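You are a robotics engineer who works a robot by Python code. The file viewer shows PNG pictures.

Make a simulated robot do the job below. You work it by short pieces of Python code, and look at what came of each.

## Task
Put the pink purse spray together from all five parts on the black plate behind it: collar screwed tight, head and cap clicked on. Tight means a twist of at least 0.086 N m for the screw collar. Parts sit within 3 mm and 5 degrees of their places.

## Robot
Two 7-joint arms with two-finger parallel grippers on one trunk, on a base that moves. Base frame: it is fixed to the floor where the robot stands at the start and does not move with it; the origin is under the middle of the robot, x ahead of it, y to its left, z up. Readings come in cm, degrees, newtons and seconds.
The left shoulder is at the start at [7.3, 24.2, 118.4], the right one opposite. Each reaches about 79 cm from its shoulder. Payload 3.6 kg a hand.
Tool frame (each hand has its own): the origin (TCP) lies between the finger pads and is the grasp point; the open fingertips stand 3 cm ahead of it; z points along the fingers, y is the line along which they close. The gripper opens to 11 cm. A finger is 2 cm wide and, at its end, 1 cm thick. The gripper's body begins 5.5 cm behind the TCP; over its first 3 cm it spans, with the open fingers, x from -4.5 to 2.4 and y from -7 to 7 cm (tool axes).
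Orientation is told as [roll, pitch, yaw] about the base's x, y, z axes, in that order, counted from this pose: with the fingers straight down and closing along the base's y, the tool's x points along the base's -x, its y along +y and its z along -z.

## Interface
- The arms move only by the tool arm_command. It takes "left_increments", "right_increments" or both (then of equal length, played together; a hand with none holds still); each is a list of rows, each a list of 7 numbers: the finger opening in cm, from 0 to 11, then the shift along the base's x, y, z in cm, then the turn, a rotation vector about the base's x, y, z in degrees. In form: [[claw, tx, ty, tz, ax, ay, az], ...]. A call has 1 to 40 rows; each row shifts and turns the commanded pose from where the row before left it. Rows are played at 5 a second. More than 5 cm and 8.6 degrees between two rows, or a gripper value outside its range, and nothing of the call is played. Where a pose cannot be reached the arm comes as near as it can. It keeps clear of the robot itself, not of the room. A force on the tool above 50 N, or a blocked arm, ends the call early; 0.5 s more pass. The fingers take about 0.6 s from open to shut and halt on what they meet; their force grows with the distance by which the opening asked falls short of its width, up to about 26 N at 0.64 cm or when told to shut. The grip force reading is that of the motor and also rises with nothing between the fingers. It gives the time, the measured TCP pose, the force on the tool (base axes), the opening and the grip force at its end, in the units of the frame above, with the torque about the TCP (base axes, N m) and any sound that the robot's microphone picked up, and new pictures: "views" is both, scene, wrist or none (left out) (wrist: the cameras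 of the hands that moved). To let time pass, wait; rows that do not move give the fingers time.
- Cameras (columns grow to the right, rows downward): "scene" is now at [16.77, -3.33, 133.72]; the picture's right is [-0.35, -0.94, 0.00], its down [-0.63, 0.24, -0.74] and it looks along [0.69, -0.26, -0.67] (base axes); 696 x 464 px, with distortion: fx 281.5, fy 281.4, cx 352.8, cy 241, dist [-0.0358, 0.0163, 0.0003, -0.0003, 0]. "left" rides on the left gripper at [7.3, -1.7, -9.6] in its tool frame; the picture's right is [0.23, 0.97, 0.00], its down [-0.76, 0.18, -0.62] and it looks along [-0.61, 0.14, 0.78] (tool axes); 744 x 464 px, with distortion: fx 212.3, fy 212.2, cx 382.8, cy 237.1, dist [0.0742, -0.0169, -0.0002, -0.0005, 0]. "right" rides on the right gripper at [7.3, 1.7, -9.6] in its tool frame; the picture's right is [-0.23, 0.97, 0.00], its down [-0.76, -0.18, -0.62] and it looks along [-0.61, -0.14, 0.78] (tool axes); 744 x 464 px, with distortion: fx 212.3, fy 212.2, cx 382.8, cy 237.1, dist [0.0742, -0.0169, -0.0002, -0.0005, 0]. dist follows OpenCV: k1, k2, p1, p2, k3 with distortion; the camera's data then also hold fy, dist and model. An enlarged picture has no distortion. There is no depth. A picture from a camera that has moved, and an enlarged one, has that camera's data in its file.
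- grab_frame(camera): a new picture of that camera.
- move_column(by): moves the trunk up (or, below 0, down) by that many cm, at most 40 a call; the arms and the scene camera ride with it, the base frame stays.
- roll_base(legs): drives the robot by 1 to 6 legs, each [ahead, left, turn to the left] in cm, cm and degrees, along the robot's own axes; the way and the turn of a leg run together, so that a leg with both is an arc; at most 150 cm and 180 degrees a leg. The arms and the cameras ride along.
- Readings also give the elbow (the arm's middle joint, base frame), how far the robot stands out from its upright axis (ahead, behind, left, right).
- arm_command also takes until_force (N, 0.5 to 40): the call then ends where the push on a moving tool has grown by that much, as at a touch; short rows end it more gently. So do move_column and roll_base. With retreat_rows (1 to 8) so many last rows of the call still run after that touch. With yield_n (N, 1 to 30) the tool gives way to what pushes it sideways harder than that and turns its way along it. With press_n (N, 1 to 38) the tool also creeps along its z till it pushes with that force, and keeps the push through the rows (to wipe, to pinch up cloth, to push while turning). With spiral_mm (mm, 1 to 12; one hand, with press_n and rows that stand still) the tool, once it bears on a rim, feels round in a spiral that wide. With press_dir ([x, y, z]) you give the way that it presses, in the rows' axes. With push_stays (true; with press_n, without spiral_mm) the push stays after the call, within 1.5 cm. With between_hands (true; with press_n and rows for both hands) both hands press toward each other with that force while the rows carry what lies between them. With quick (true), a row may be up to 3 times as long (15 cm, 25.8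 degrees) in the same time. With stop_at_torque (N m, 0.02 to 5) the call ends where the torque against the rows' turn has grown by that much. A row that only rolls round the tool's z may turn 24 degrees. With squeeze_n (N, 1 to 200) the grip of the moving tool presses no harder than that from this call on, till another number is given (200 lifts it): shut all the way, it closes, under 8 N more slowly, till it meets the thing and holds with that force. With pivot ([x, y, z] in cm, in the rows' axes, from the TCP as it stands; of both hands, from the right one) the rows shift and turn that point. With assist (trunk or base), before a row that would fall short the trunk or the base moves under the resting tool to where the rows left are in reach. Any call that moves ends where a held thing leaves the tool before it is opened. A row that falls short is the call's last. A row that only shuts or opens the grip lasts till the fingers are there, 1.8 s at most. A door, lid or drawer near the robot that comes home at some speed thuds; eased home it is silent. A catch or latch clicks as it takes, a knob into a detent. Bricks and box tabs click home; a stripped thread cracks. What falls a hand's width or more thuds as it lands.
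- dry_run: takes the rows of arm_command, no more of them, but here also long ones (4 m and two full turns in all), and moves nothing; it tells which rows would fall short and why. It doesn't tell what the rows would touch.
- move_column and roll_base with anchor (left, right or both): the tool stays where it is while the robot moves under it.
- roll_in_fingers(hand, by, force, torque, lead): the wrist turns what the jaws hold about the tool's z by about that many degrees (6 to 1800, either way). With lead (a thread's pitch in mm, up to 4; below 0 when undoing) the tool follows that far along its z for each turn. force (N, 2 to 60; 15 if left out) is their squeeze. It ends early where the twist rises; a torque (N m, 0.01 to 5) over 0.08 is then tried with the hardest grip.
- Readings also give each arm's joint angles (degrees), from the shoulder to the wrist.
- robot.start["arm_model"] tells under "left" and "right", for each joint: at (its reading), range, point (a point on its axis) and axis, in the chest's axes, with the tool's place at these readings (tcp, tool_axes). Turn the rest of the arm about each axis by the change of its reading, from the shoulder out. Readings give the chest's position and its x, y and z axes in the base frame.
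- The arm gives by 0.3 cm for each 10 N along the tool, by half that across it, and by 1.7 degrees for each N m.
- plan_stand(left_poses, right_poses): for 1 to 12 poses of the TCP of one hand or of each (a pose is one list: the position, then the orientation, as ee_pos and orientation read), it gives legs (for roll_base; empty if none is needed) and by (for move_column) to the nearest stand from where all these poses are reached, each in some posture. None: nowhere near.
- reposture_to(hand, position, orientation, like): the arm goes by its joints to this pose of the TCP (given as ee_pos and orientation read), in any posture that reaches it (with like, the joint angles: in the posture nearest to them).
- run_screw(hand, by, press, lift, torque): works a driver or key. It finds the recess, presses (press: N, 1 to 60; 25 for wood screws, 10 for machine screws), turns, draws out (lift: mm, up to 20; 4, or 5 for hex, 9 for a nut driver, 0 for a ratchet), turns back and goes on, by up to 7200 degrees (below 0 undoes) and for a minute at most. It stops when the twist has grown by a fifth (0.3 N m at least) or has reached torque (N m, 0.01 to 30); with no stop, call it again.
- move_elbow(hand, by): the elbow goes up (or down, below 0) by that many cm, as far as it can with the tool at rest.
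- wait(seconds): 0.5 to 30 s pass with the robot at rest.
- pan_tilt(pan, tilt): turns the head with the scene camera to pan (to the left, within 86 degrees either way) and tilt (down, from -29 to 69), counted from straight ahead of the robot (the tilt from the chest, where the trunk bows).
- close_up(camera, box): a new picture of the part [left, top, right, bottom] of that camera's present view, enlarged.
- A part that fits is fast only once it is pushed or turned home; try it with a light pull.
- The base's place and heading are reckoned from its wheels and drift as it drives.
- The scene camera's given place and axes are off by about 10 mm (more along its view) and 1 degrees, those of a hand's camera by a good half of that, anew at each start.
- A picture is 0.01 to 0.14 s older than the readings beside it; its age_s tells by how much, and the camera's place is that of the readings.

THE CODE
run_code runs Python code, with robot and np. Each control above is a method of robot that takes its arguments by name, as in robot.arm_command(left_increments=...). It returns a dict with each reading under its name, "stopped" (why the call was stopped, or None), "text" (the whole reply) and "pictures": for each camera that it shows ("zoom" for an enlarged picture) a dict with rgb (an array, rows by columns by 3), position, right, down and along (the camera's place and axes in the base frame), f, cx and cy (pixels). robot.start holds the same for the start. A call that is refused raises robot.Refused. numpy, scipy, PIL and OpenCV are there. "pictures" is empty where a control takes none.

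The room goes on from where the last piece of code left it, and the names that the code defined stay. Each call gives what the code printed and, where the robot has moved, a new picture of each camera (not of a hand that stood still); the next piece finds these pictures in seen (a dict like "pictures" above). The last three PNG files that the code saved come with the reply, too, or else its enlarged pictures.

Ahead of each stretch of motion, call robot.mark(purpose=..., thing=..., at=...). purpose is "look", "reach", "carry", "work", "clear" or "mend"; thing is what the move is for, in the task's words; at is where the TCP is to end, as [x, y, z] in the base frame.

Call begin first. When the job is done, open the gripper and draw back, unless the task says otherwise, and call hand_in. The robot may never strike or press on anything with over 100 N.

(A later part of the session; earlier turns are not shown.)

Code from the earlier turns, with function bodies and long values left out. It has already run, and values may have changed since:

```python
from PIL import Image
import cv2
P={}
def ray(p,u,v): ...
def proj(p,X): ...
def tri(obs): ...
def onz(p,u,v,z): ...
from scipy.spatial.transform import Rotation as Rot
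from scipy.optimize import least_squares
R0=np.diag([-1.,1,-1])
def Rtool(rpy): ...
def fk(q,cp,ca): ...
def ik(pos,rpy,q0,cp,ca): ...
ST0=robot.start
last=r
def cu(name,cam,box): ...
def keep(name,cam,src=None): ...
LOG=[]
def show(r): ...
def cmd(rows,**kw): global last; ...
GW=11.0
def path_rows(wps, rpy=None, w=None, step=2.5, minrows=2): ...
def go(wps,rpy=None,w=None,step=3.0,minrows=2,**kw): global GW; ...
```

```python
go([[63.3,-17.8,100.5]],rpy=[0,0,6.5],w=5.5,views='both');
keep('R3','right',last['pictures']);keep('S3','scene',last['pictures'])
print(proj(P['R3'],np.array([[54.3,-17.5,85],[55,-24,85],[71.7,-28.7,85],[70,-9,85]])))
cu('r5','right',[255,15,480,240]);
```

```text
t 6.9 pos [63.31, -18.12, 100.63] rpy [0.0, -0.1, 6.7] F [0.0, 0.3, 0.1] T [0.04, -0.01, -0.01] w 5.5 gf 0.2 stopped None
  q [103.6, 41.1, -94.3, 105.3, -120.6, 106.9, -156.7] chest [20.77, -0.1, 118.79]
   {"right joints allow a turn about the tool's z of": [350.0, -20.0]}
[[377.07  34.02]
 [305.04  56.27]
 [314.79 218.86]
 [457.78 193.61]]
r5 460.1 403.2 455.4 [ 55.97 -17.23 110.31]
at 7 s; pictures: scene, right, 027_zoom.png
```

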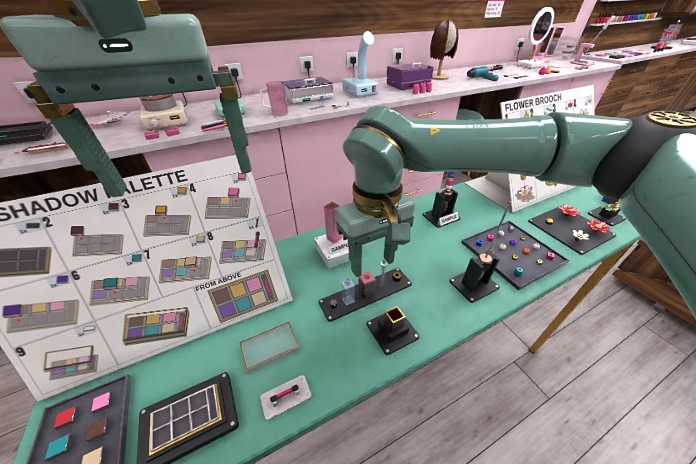

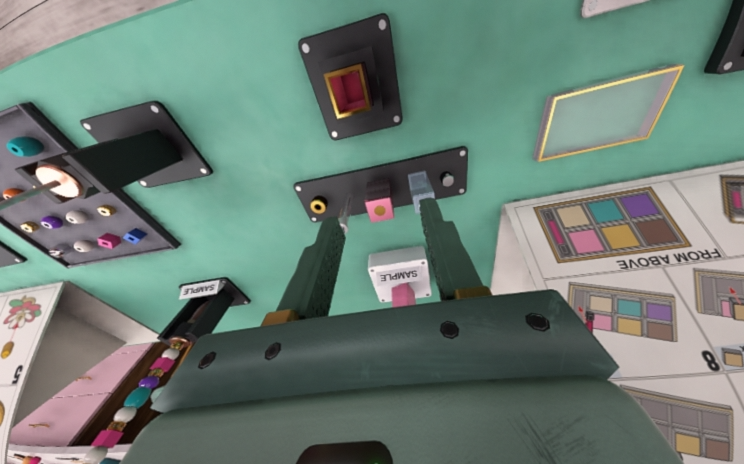

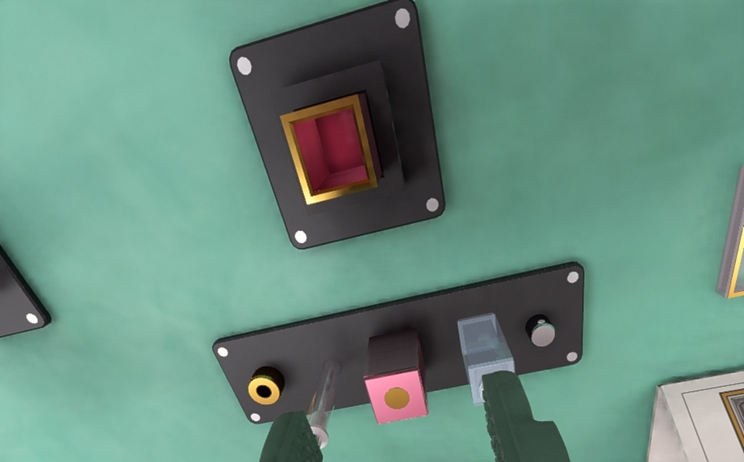

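```python
from scipy import ndimage as ndi
def dot(p,u,v,rad=14):
    g=p['rgb'].astype(float).min(2) if False else p['rgb'][...,0].astype(float)
    H,W=g.shape;u0=int(round(u));v0=int(round(v))
    if not(2<=u0<W-2 and 2<=v0<H-2): return None
    x0,x1,y0,y1=max(0,u0-rad),min(W,u0+rad+1),max(0,v0-rad),min(H,v0+rad+1)
    w=g[y0:y1,x0:x1];hi=np.median(g[v0-1:v0+2,u0-1:u0+2]);lo=np.percentile(w,30)
    if hi-lo<25: return None
    lab,n=ndi.label(w>lo+0.6*(hi-lo));l=lab[v0-y0,u0-x0]
    if l==0: return None
    m=lab==l
    if m[0].any() or m[-1].any() or m[:,0].any() or m[:,-1].any(): return None
    wt=np.clip((w-lo)/(hi-lo),0,1)*ndi.binary_dilation(m,iterations=1)
    cy,cx=ndi.center_of_mass(wt);return cx+x0,cy+y0
DN=['h_nl','h_nr','h_fl','h_fr','p_nl','p_nr','p_fl','p_fr']
D0={'s0':[(413,417),(541,364.5),(347.5,319.5),None,(180,300),(532,173.5),(147,240.5),(487.5,124)],
'r0':[(383.5,40.5),(281,71.5),(401,127),(304,154),None,(233.5,230),None,(250,274)],
'l0':[(373.5,79),(227.5,62),(402,219),None,(541.5,321),(169,283),(550,395),(197.5,360.5)],
's5':[(419,419),(539,356),(345,303),None,(181,280),(508,136),(145,212),(461,80)],
'r3':[(382,36),(242,90),(406,182),(278,227),(550,233),(186,351),(556,315),(211,421)],
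'l1':[(377,10),None,(410,196),(272,177),(553,325),(174,276),(562,416),None],
'r4':[(393,29),(243,69),(412,188),(281,218),(548,253),(190,329),(547,330),(216,396)],
'r5':[(402,18),(244,66),(432,205),(301,237),(573,277),(223,352),(572,356),(255,417)]}
VIEW={'s0':'S0','s1':'S0','s2':'S0','s3':'S0','s4':'S0','r0':'R0','r1':'R0','r2':'R0','l0':'L0','s5':'S1','r3':'R1','l1':'L1','r4':'R2','r4f':'R2','r5':'R3','R1':'R1','R2':'R2','R3':'R3'}
O=[]
for n,L in D0.items():
    for k,uv in zip(DN,L):
        if uv is None: continue
        d=dot(P[n],*uv)
        if d is None: print('miss',n,k);d=uv
        O.append((n,k,d[0],d[1],0.3))
M={'collar':[('s3',450,257),('r1',245,317.5),('l0',206,334),('s5',458.5,103),('r3',232,387.5),('r4',232,369),('r5',264,391)],
'cap':[('s3',137,240),('s2',482,102),('r2',301,333),('l0',328,382),('s5',334.5,111.5),('r3',386,372),('r4',376.5,376),('r5',396.5,398)],
'vial':[('s2',285,106),('r2',488.5,325),('s5',254.5,126),('r3',487.5,354),('l1',410,376)],
'head':[('s2',156,341),('r2',554,181),('l0',506,364),('s5',195,215.5),('r3',524.5,296.5),('r4',519.5,310),('r5',543,335.5),('l1',517,371)],
'pumptop':[('s3',301,56),('r1',375,420),('l0',209,408),('s5',406.5,37),('r3',318.5,428),('r4',298.5,432.5),('l1',206,370)],
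'c_nl':[('s4',313,166),('r1',450,49),('l0',288,148),('s5',441,298),('r3',368.5,122),('r4',364.5,116),('r5',363,93),('l1',283,46)],
'c_nr':[('s4',418,129),('r1',363,73),('l0',225,141),('s5',494.5,276),('r3',305,142),('r4',295,133),('r5',280,115.5),('l1',211,35)],
'c_fl':[('s4',257,94),('r1',464,118.5),('l0',305,210),('s5',408.5,254),('r3',380.5,186),('r4',375.5,188),('r5',378,185),('l1',302,133)],
'c_fr':[('s4',360,56),('r1',382,140),('l0',243,204),('s5',459,232.5),('r3',320,206),('r4',310,203.5),('r5',306,204.5),('l1',236,124)]}
for k,L in M.items():
    for n,u,v in L: O.append((n,k,u,v,1.2))
def camR(p):
    A=np.stack([p['right'],p['down'],p['along']],1);U,_,Vt=np.linalg.svd(A);return U@Vt
def dots3(g):
    out={}
    for pre,(cx,cy,z,yaw,a,b) in (('h',(g[0],g[1],g[2],g[3],g[4],g[4])),('p',g[5:11])):
        c,s=np.cos(np.radians(yaw)),np.sin(np.radians(yaw))
        for nm,sx,sy in (('nl',-1,1),('nr',-1,-1),('fl',1,1),('fr',1,-1)):
            out[pre+'_'+nm]=np.array([cx+c*sx*a/2-s*sy*b/2,cy+s*sx*a/2+c*sy*b/2,z])
    return out
def nrm(p,u,v):
    f=p['f'];fy=p.get('fy',f)
    if 'dist' in p:
        K=np.array([[f,0,p['cx']],[0,fy,p['cy']],[0,0,1.]])
        return cv2.undistortPoints(np.array([[[u,v]]],float),K,np.array(p['dist'],float))[0,0]
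    return np.array([(u-p['cx'])/f,(v-p['cy'])/fy])
def bundle(extra=None):
    global G,PT,POSE,MNT,DOTS
    views=sorted({VIEW[o[0]] for o in O});rep={VIEW[o[0]]:P[o[0]] for o in O}
    free=sorted({o[1] for o in O}-set(DN))
    x0=np.r_[[57.9,-20.4,85,6.5,6.5,68.3,-19.3,85,6.5,4.6,19],np.zeros(18),np.zeros(3),np.zeros(6*len(views)),np.concatenate([tri([(o[0],o[2],o[3]) for o in O if o[1]==k])[0] for k in free])]
    N=np.array([nrm(P[o[0]],o[2],o[3]) for o in O]);Wt=np.array([P[o[0]]['f']/o[4] for o in O]);RR={v:camR(rep[v]) for v in views}
    def unpack(x):
        g=x[:11];m=dict(zip('SRL',x[11:29].reshape(3,6)));b=x[29:32];e=x[32:32+6*len(views)].reshape(-1,6)
        pts=dots3(g);pts.update(zip(free,x[32+6*len(views):].reshape(-1,3)));pose={}
        for v,ee in zip(views,e):
            R=RR[v];mm=m[v[0]];t=rep[v]['position']+R@mm[:3]+ee[:3]
            R=Rot.from_rotvec(ee[3:],degrees=True).as_matrix()@R@Rot.from_rotvec(mm[3:],degrees=True).as_matrix()
            if v[1:]=='0':
                B=Rot.from_rotvec([0,0,b[2]],degrees=True).as_matrix();t=B@t+[b[0],b[1],0];R=B@R
            pose[v]=(R,t)
        return g,m,b,e,pts,pose
    def res(x):
        g,m,b,e,pts,pose=unpack(x)
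        C=np.array([pose[VIEW[o[0]]][0].T@(pts[o[1]]-pose[VIEW[o[0]]][1]) for o in O])
        r=[((C[:,:2]/C[:,2:]-N)*Wt[:,None]).ravel(),(e/[.07,.07,.07,.12,.12,.12]).ravel(),b/[.5,.4,.3],m['S']/[.7,.7,1.2,.7,.7,.7],m['R']/[.35,.35,.6,.4,.4,.4],m['L']/[.35,.35,.6,.4,.4,.4]]
        if extra: r.append(extra(m,pts,pose))
        return np.concatenate(r)
    s=least_squares(res,x0,x_scale='jac')
    G,MNT,b,e,PT,POSE=unpack(s.x);DOTS=dots3(G)
    sd=np.sqrt(np.diag(np.linalg.inv(s.jac.T@s.jac)))
    print('cost',s.cost,len(s.fun));print('G',G,'sd',sd[:11]);print('mount',MNT,sd[17:23]);print('base',b)
    for v,ee in zip(views,e):print(v,ee)
    for k in free:print(k,PT[k])
    rr=s.fun[:2*len(O)].reshape(-1,2)
    print([(o[0],o[1],r.round(1)) for o,r in zip(O,rr) if np.abs(r).max()>2.5])
bundle()
```

```text
cost 46.67829423760184 317
G [ 57.1  -19.87  86.83   6.39   6.28  67.01 -18.77  86.83   6.39   4.39
  18.74] sd [0.31 0.25 0.38 0.24 0.02 0.32 0.25 0.38 0.24 0.02 0.07]
mount {'S': array([-0.78, -1.06,  0.39,  0.47,  0.19,  0.6 ]), 'R': array([-0.1 , -0.2 , -0.01,  0.29,  0.34, -0.37]), 'L': array([-0.01, -0.15, -0.18,  0.11,  0.19,  0.44])} [0.24 0.24 0.39 0.12 0.17 0.2 ]
base [-0.04 -0.06  0.01]
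L0 [ 0.01 -0.04 -0.02 -0.02  0.01  0.01]
L1 [-0.01  0.04  0.02  0.05  0.01 -0.03]
R0 [-0.01  0.03  0.01  0.03  0.01  0.05]
R1 [ 0.01 -0.01  0.01  0.02 -0.01 -0.05]
R2 [ 0.02 -0.02 -0.03 -0.04 -0.03  0.01]
R3 [-0.02 -0.01  0.   -0.01  0.05  0.04]
S0 [ 0.01  0.01  0.01 -0.02  0.01 -0.01]
S1 [ 0.01 -0.01 -0.    0.02 -0.03 -0.01]
c_fl [ 58.25 -18.44  91.77]
c_fr [ 58.54 -21.01  91.75]
c_nl [ 55.69 -18.69  91.84]
c_nr [ 55.97 -21.3   91.76]
cap [ 67.   -18.76  91.52]
collar [ 67.83 -26.27  88.12]
head [ 66.16 -11.23  88.06]
pumptop [ 67.4  -22.53  94.9 ]
vial [ 66.16 -14.43  93.34]
[('s5', 'c_nl', array([0. , 2.7])), ('r5', 'c_nl', array([-3.7,  1.1]))]
at 7 s; pictures: none, as the robot has not moved
```

```python
def corr(p,view=None):
    q=dict(p)
    if view is not None and view in POSE: R,t=POSE[view]
    else:
        m=MNT[p['cam'][0].upper()];R=camR(p);t=p['position']+R@m[:3];R=R@Rot.from_rotvec(m[3:],degrees=True).as_matrix()
    q['position']=t;q['right'],q['down'],q['along']=R.T
    return q
def tool2w(p,X): return p['ee']+np.atleast_2d(X)@Rtool(p['rpy']).T
def draw(q,fn,pts=None,lines=None,sc=2,gain=1.0,crop=None):
    im=(255*(q['rgb']/255.)**(1/gain)).astype(np.uint8);ox=oy=0
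    if crop: ox,oy=crop[0],crop[1];im=im[crop[1]:crop[3],crop[0]:crop[2]]
    im=cv2.resize(im,None,fx=sc,fy=sc,interpolation=cv2.INTER_CUBIC)
    T=lambda X:((proj(q,np.array(X,float))-[ox,oy]+0.5)*sc-0.5)
    if pts is not None:
        for u,v in T(pts): cv2.circle(im,(int(u*16),int(v*16)),32,(255,0,0),-1,cv2.LINE_AA,4)
    for i,L in enumerate(lines or []):
        cv2.polylines(im,[(T(L)*16).astype(np.int32)],False,[(255,0,0),(0,0,255),(255,255,0),(255,0,255)][i%4],1,cv2.LINE_AA,4)
    Image.fromarray(im).save(fn)
def fingers(p,hw=1.0,zt=3.0):
    w=p['w']/2
    return [tool2w(p,[[hw,s*w,-2],[hw,s*w,zt],[-hw,s*w,zt],[-hw,s*w,-2]]) for s in (1,-1)]
cu('r5f','right',[305,185,455,280]);cu('s7','scene',[340,230,410,285])
draw(corr(P['r5f'],'R3'),'a.png',lines=fingers(P['r5f']),gain=1.6)
draw(corr(P['s7'],'S1'),'b.png',lines=fingers(P['s7']),gain=1.6)
draw(corr(P['s6'],'S1'),'c.png',lines=fingers(P['s6']),gain=1.6)
```

```text
r5f 1035.2 385.1 253.1 [ 55.97 -17.23 110.31]
s7 2344.6 162.3 92.0 [ 32.14  -3.4  133.72]
at 7 s; pictures: a.png, b.png, c.png
```

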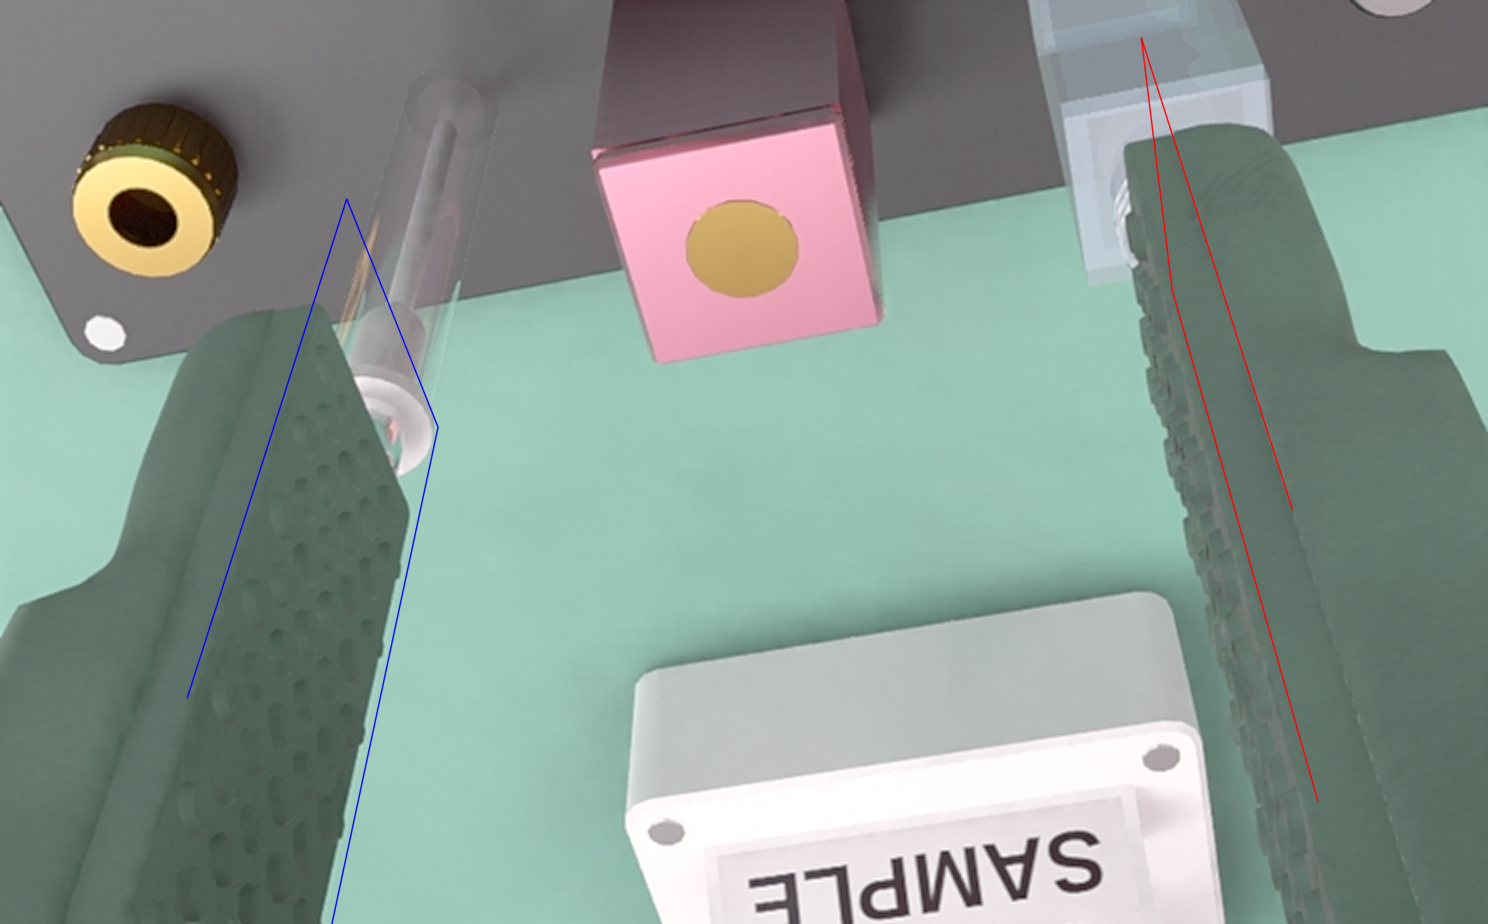

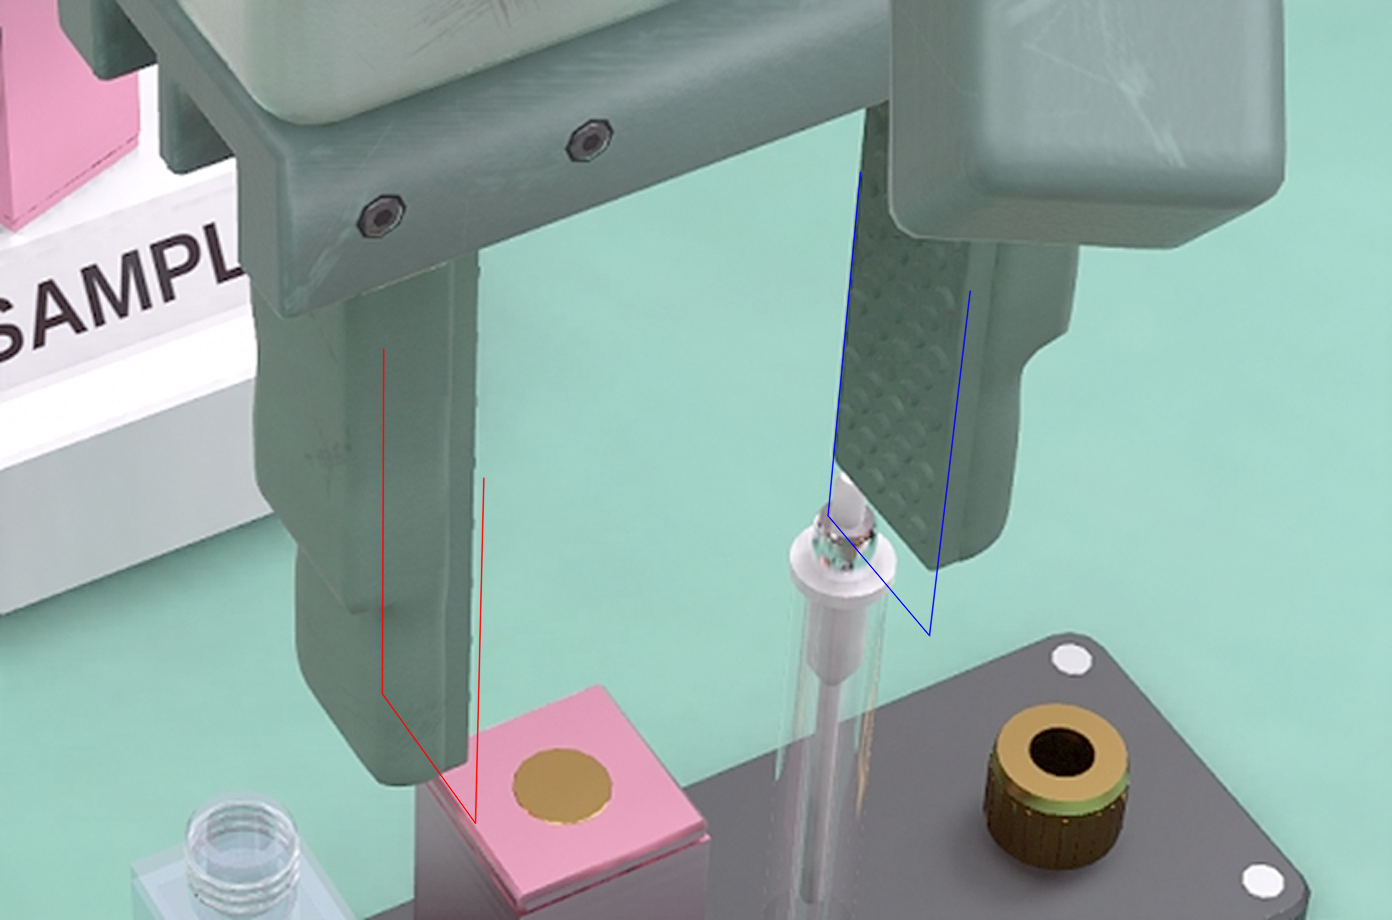

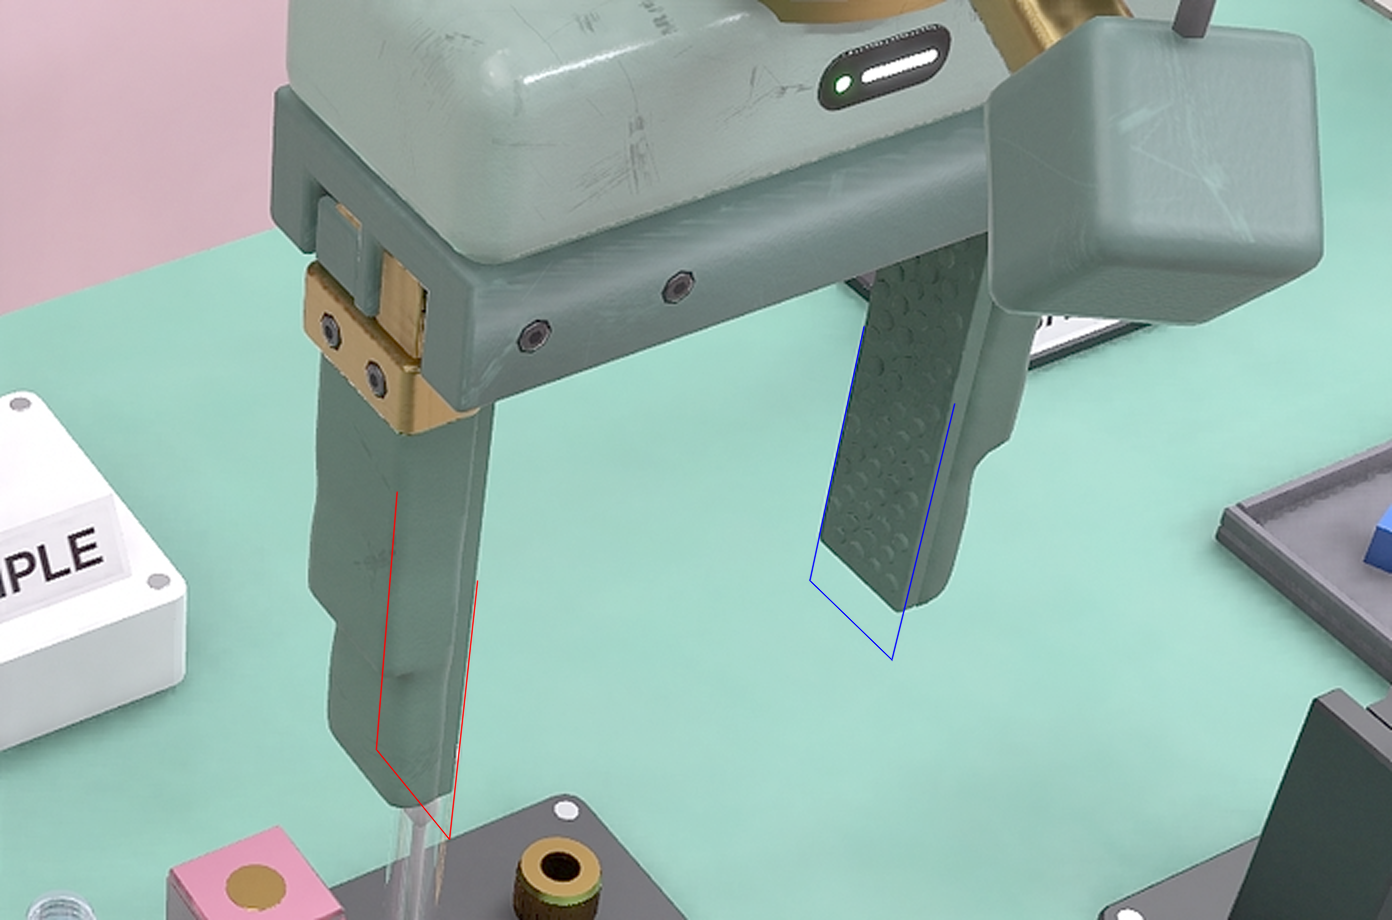

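```python
def tri2(obs):
    A=np.zeros((3,3));b=np.zeros(3);R=[]
    for q,u,v in obs:
        o,d=ray(q,u,v);M=np.eye(3)-np.outer(d,d);A+=M;b+=M@o;R.append((o,M))
    X=np.linalg.solve(A,b)
    return X,[round(float(np.linalg.norm(M@(X-o))),3) for o,M in R]
def w2tool(p,X): return (np.array(X)-p['ee'])@Rtool(p['rpy'])
h=lambda u,v:(u/2-.25,v/2-.25)
a=corr(P['r5f'],'R3');b=corr(P['s7'],'S1');af=corr(P['R3'],'R3')
for nm,x,y in [('+n',(a,*h(1126,143)),h(467,768)),('-n',(a,*h(322,303)),h(932,572)),('-f',(a,*h(410,510)),h(835,460)),('sc1',(af,538,322),h(381,217)),('sc2',(af,450,329),h(589,140))]:
    X,e=tri2([x,(b,*y)]);print(nm,w2tool(a,X),e)
a=corr(P['r4f'],'R2');b=corr(P['s6'],'S1');af=corr(P['R2'],'R2')
for nm,x,y in [('+n',(a,546,53),h(451,793)),('-n',(a,159,131),h(900,613)),('-f',(a,193,200),h(820,540)),('sc1',(af,538,322),h(534,337)),('sc2',(af,450,329),h(678,287))]:
    X,e=tri2([x,(b,*y)]);print(nm,w2tool(a,X),e)
# by the openings alone
def tl(q,sh):
    q=dict(q);R=Rtool(q['rpy']);q['position']=(q['position']-q['ee'])@R-np.array([0,sh,0])
    for k in('right','down','along'):q[k]=q[k]@R
    return q
a=corr(P['r5f']);c=corr(P['r4f']);d=corr(P['r3'])
print(tl(a,0)['position'],tl(c,0)['position'],tl(d,0)['position'])
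print(tri2([(tl(a,2.75),*h(1126,143)),(tl(c,3.95),546,53),(tl(d,5.5),499,381)]))
print(tri2([(tl(a,2.75),*h(1126,143)),(tl(c,3.95),546,53),(tl(d,5.5),499,381),(tl(a,-2.75),*h(322,303)),(tl(c,-3.95),159,131)]))
```

```text
+n [0.39 2.54 2.84] [0.045, 0.045]
-n [ 0.35 -3.16  2.82] [0.029, 0.029]
-f [-1.47 -3.1   2.71] [0.026, 0.026]
sc1 [ 1.77  4.28 -6.64] [0.029, 0.029]
sc2 [ 1.78  2.22 -6.64] [0.008, 0.008]
+n [0.44 3.59 2.75] [0.005, 0.005]
-n [ 0.46 -4.44  2.67] [0.031, 0.031]
-f [-1.46 -4.43  2.7 ] [0.027, 0.027]
sc1 [ 1.81  4.12 -6.65] [0.016, 0.016]
sc2 [ 1.82  2.07 -6.65] [0.002, 0.002]
[ 7.35  1.68 -9.58] [ 7.44  1.56 -9.59] [ 7.34  1.63 -9.4 ]
(array([ 0.07, -0.18,  3.37]), [0.063, 0.046, 0.04])
(array([ 0.51, -0.33,  2.56]), [0.12, 0.048, 0.084, 0.069, 0.069])
at 7 s; pictures: none, as the robot has not moved
```

```python
P['R0']=dict(ST0['pictures']['right'],cam='right',ee=np.array(ST0['right_ee_pos']),rpy=np.array(ST0['right_orientation']),w=11)
ms=[(Rtool(P[n]['rpy']).T@camR(P[n]),w2tool(P[n],P[n]['position'])) for n in('R0','R1','R2','R3')]
print([m[1] for m in ms])
MR=Rot.from_matrix([m[0] for m in ms]).mean().as_matrix();Mt=np.mean([m[1] for m in ms],0);print(MR.round(4).tolist(),Mt)
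def toolpose(p):
    R=camR(p)@MR.T;return R,p['position']-R@Mt
def tool_from_cam(R,t,m):
    Rn=R@Rot.from_rotvec(m[3:],degrees=True).as_matrix().T;tn=t-Rn@m[:3]
    Rt=Rn@MR.T;return Rt,tn-Rt@Mt
def rpy_of(R): return Rot.from_matrix(R@R0).as_euler('xyz',degrees=True)
for n in('R0','R1','R2','R3'):R,t=toolpose(P[n]);print(t,rpy_of(R),P[n]['ee'],P[n]['rpy'])
VIEW.update({'r5f':'R3','s6':'S1','s7':'S1'})
FO=[('r5f','R3',1,1,*h(1126,143)),('r5f','R3',1,-1,*h(322,303)),('r5f','R3',-1,-1,*h(410,510)),('s7','R3',1,1,*h(467,768)),('s7','R3',1,-1,*h(932,572)),('s7','R3',-1,-1,*h(835,460)),
('r4f','R2',1,1,546,53),('r4f','R2',1,-1,159,131),('r4f','R2',-1,-1,193,200),('s6','R2',1,1,*h(451,793)),('s6','R2',1,-1,*h(900,613)),('s6','R2',-1,-1,*h(820,540)),('r3','R1',1,1,499,381)]
def extra(m,pts,pose):
    r=[]
    for n,rv,sx,sy,u,v in FO:
        Rt,tt=tool_from_cam(*pose[rv],m['R']);X=tt+Rt@[0.93*sx,sy*(P[n]['w']/2+0.07),3.0]
        R,t=pose[VIEW[n]];c=R.T@(X-t);r.append((c[:2]/c[2]-nrm(P[n],u,v))*P[n]['f']/3)
    return np.concatenate(r)
cu('s8','scene',[312,250,428,360]);VIEW['s8']='S3';VIEW['s7']='S3';VIEW['s6']='S3'
def adddots(n,view,q=None):
    VIEW[n]=view;q=q or corr(P[n]);c=0
    for k in DN:
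        u,v=proj(q,DOTS[k])[0];rad=int(0.45*q['f']/((DOTS[k]-q['position'])@q['along']))+6
        d=dot(P[n],u,v,rad)
        if d is not None and np.hypot(d[0]-u,d[1]-v)<rad*0.5: O.append((n,k,d[0],d[1],0.3));c+=1
    print(n,'dots',c)
adddots('s8','S3')
bundle(extra);print(extra(MNT,PT,POSE))
cu('r6','right',[395,160,470,215]);cu('s9','scene',[325,268,380,312]);
```

```text
[array([ 7.02,  1.58, -9.58]), array([ 7.16,  1.68, -9.51]), array([ 7.26,  1.61, -9.7 ]), array([ 7.17,  1.74, -9.69])]
[[-0.228, -0.7608, -0.6076], [0.9737, -0.1784, -0.1421], [-0.0003, -0.6239, 0.7815]] [ 7.15  1.65 -9.62]
[ 38.49 -26.48 121.27] [0.   0.06 0.11] [ 38.35 -26.41 121.31] [0.  0.1 0.1]
[ 53.78 -26.43 121.31] [-0.05  0.1   0.08] [ 53.79 -26.45 121.42] [0.  0.1 0.1]
[ 58.41 -21.01 106.9 ] [0.23 0.2  6.22] [ 58.51 -20.97 106.82] [0.2 0.2 6.2]
[ 63.28 -18.04 100.7 ] [ 0.01 -0.05  6.69] [ 63.31 -18.12 100.63] [ 0.  -0.1  6.7]
s8 1166.0 275.8 -37.4 [ 32.14  -3.4  133.72]
s8 dots 7
cost 52.7033017906225 363
G [ 56.46 -19.55  86.72   6.18   6.26  66.35 -18.48  86.71   6.17   4.37
  18.69] sd [0.07 0.05 0.12 0.18 0.02 0.09 0.06 0.13 0.18 0.02 0.06]
mount {'S': array([-0.96, -0.54,  0.12,  0.42,  0.35,  0.74]), 'R': array([ 0.16, -0.83, -0.26,  0.35,  0.21, -0.2 ]), 'L': array([ 0.35, -0.61, -0.27,  0.17,  0.09,  0.62])} [0.04 0.03 0.06 0.11 0.14 0.15]
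base [-0.02 -0.    0.01]
L0 [ 0.   -0.04 -0.02 -0.02  0.    0.01]
L1 [-0.03  0.05  0.01  0.06  0.02 -0.04]
R0 [-0.01  0.02  0.    0.01  0.    0.04]
R1 [ 0.01 -0.02 -0.    0.    0.   -0.05]
R2 [ 0.04 -0.01 -0.01 -0.04 -0.04  0.01]
R3 [-0.02 -0.01  0.02 -0.01  0.02  0.05]
S0 [ 0.01  0.02  0.01 -0.02  0.01 -0.01]
S1 [-0.01 -0.   -0.    0.02 -0.02 -0.01]
S3 [ 0.01 -0.01  0.    0.01 -0.   -0.01]
c_fl [ 57.61 -18.12  91.65]
c_fr [ 57.9  -20.69  91.62]
c_nl [ 55.06 -18.37  91.71]
c_nr [ 55.33 -20.97  91.64]
cap [ 66.34 -18.47  91.39]
collar [ 67.13 -25.97  87.99]
head [ 65.53 -10.97  87.94]
pumptop [ 66.73 -22.24  94.75]
vial [ 65.52 -14.15  93.2 ]
[('s5', 'c_nl', array([0. , 2.8])), ('r5', 'c_nl', array([-3.7,  1.2]))]
[-0.23 -0.09  0.13  0.01 -0.04 -0.69 -0.   -0.96 -0.32 -0.15  0.04  0.24
  0.06  0.22  0.1   0.05 -0.25 -0.59  0.18  0.19 -0.25  0.08  0.32  0.2
  0.43  0.05]
r6 1798.9 -44.7 647.0 [ 55.97 -17.23 110.31]
s9 2926.2 351.0 -280.7 [ 32.14  -3.4  133.72]
at 7 s; pictures: 031_zoom.png, 032_zoom.png, 033_zoom.png
```

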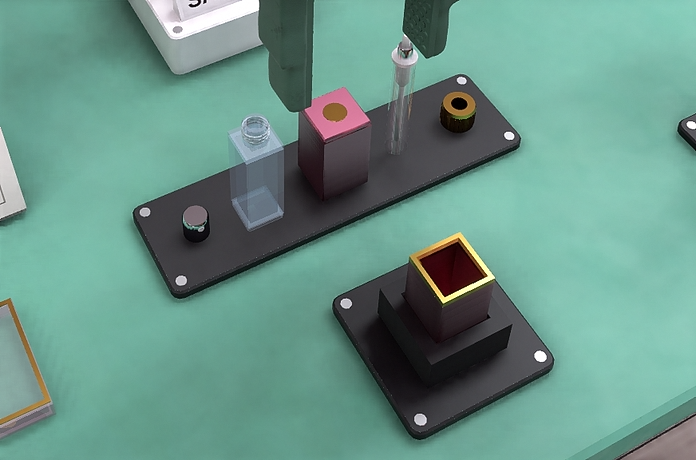

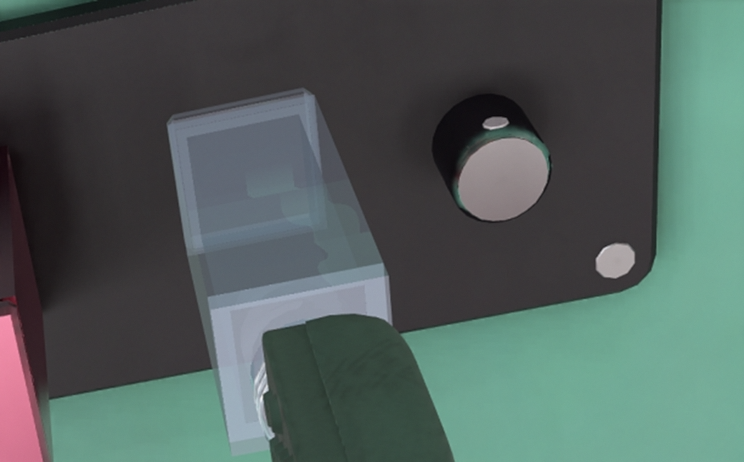

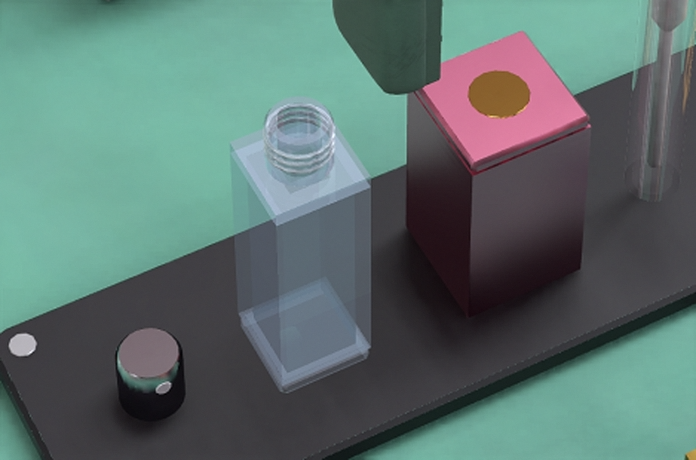

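```python
VIEW.update({'r6':'R3','s9':'S3'})
C=lambda n:corr(P[n],VIEW[n])
for nm,L in {'nl':[('s9',277,222),('s2',263,195),('r6',384,264)],'nr':[('s9',371,180),('s2',353,162),('r6',209,296)],'fl':[('s9',231,146),('s2',227,130),('l1',446,398)],'bnl':[('s9',283,392),('s2',284,384),('r6',307,89)]}.items():
    print(nm,tri2([(C(n),u,v) for n,u,v in L]))
def box(c,a,z0,z1,yaw):
    R=Rot.from_euler('z',yaw,degrees=True).as_matrix()
    sq=np.array([[1,1,0],[1,-1,0],[-1,-1,0],[-1,1,0],[1,1,0]])*a/2@R.T+[c[0],c[1],0]
    return [sq+[0,0,z0],sq+[0,0,z1]]+[np.array([s+[0,0,z0],s+[0,0,z1]]) for s in sq[:4]]
def circ(c,d,z):
    t=np.linspace(0,2*np.pi,40);return np.stack([c[0]+d/2*np.cos(t),c[1]+d/2*np.sin(t),z+0*t],1)
def zat(q,u,v,xy):
    o,d=ray(q,u,v);s=((np.array(xy[:2])-o[:2])@d[:2])/(d[:2]@d[:2]);X=o+s*d
    return round(X[2],2),round(float((X[0]-xy[0])*d[1]-(X[1]-xy[1])*d[0])/np.linalg.norm(d[:2]),3),round(s*(d@q['along'])/q['f'],4)
q=C('s3')
for nm,uv in {'tip':(300,337),'bodybot':(299.5,188),'flangetop':(300,110),'ferrtop':(300,84),'standbot':(298,355)}.items():print(nm,zat(q,*uv,PT['pumptop']))
Lz=box(PT['vial'],2.05,86.7,92.25,6.2)+[circ(PT['vial'],1.25,93.2),circ(PT['head'],1.2,87.94),circ(PT['head'],1.25,86.7)]+box(PT['cap'],2.6,86.7,91.2,6.2)+[circ(PT['collar'],1.7,86.7),circ(PT['collar'],1.6,88),circ(PT['collar'],0.8,88),circ(PT['pumptop'],1.2,93.4)]
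draw(C('s9'),'a.png',lines=Lz,gain=1.3);draw(C('s3'),'b.png',lines=Lz,gain=1.3);draw(C('r6'),'c.png',lines=Lz,gain=1.3)
q=C('s1');
print('sample',tri2([(C('s1'),281,87),(corr(P['S1'],'S1'),332,206)]))
```

```text
nl (array([ 64.48, -13.28,  92.05]), [0.018, 0.015, 0.005])
nr (array([ 64.61, -15.19,  92.19]), [0.038, 0.012, 0.028])
fl (array([ 66.42, -13.09,  92.16]), [0.038, 0.066, 0.059])
bnl (array([ 64.55, -13.32,  86.75]), [0.014, 0.024, 0.021])
tip (np.float64(87.16), np.float64(0.017), np.float64(0.0219))
bodybot (np.float64(91.34), np.float64(-0.003), np.float64(0.021))
flangetop (np.float64(93.4), np.float64(0.003), np.float64(0.0206))
ferrtop (np.float64(94.07), np.float64(0.001), np.float64(0.0205))
standbot (np.float64(86.63), np.float64(-0.026), np.float64(0.022))
sample (array([ 81.96, -16.73,  98.83]), [0.008, 0.008])
at 7 s; pictures: a.png, b.png, c.png
```

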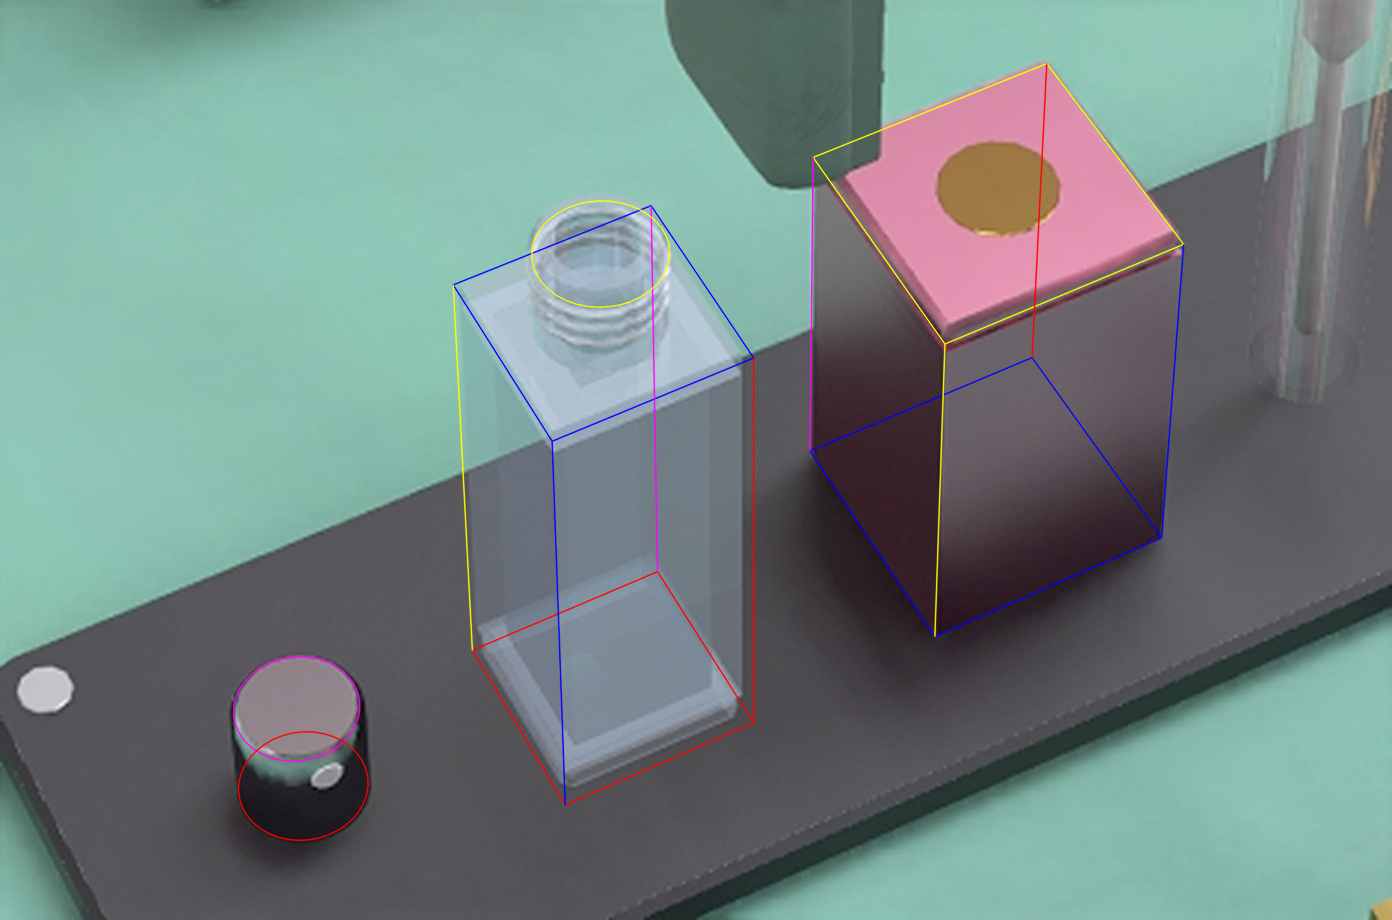

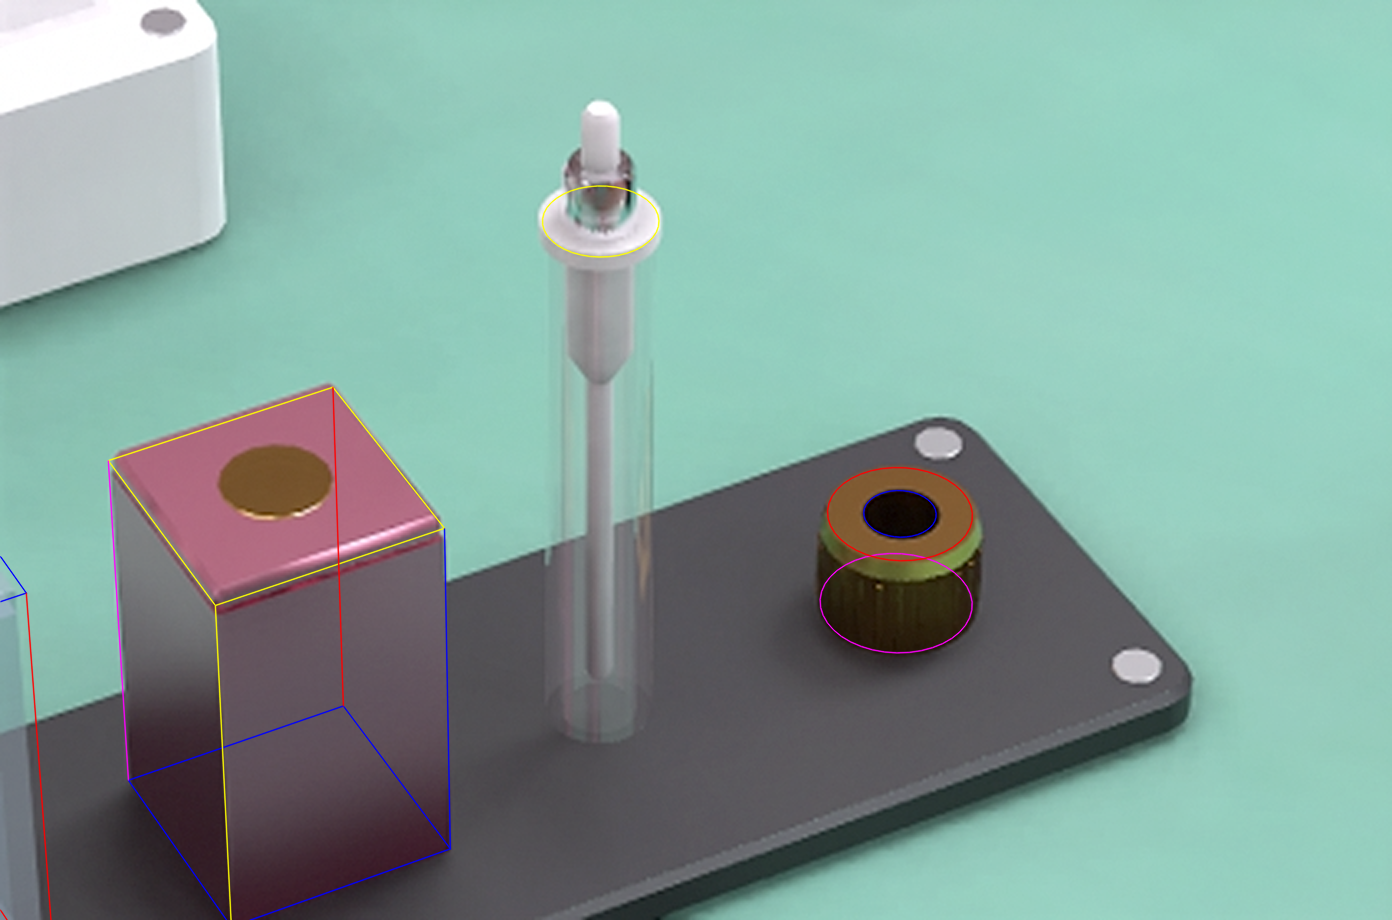

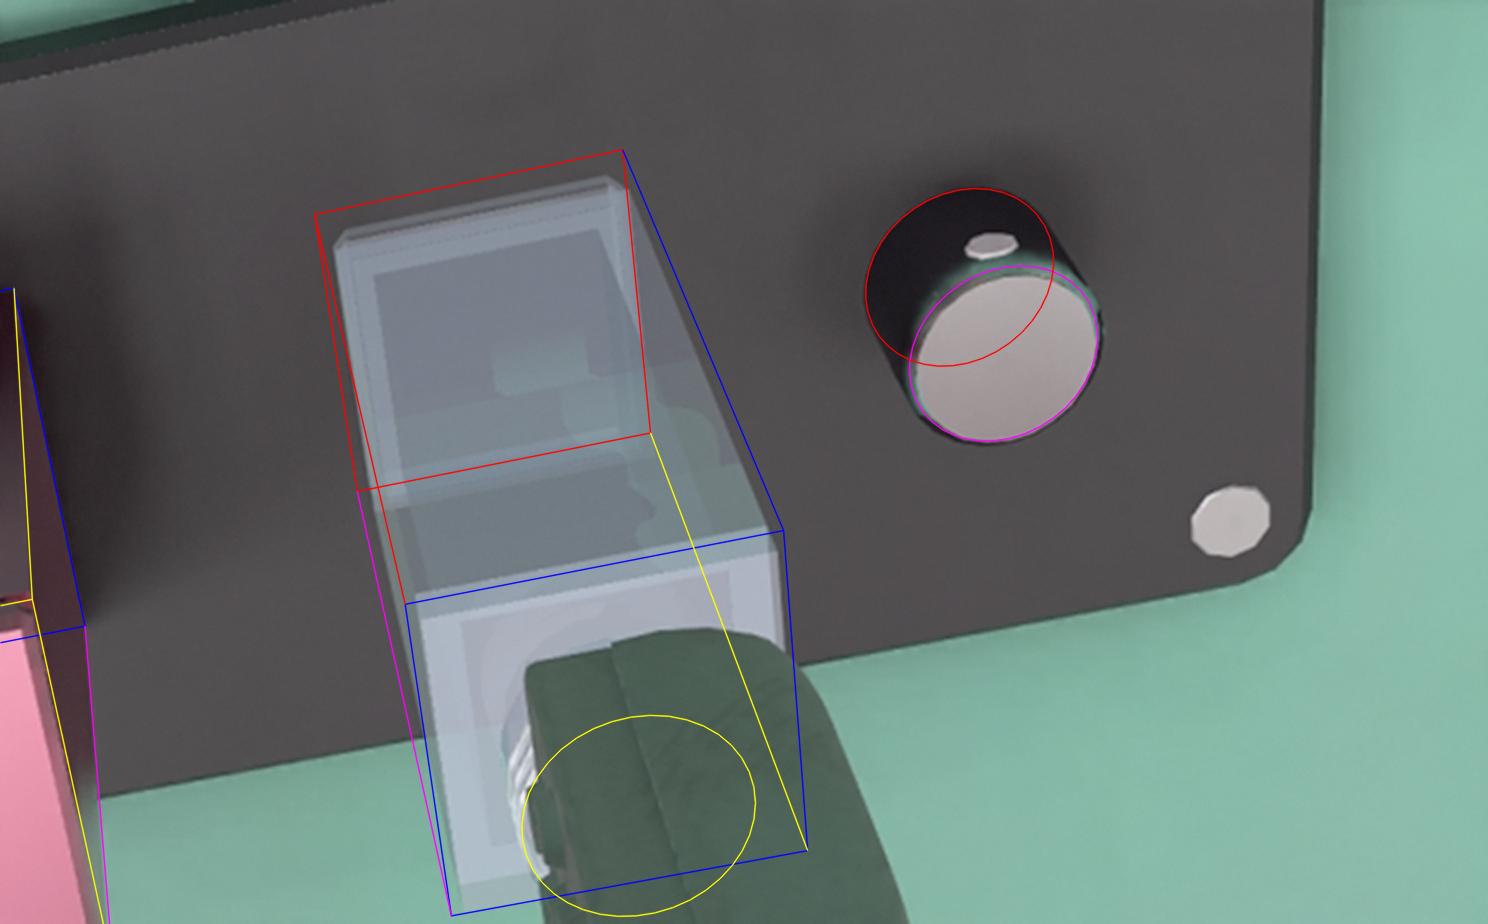

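```python
cu('r7','right',[310,55,390,125]);VIEW['r7']='R3'
CC=np.mean([PT[k] for k in('c_nl','c_nr','c_fl','c_fr')],0);print(CC)
Lz=[box(CC,2.6,91.65,91.65,6.2)[0]]+box(CC,2.05,86.95,91.5,6.2)
draw(C('r7'),'a.png',lines=Lz,gain=1.5);draw(C('r7'),'b.png',gain=1.5);draw(C('s4'),'c.png',lines=Lz,gain=1.5)
```

```text
r7 1498.3 597.3 1232.8 [ 55.97 -17.23 110.31]
[ 56.47 -19.54  91.65]
at 7 s; pictures: a.png, b.png, c.png
```

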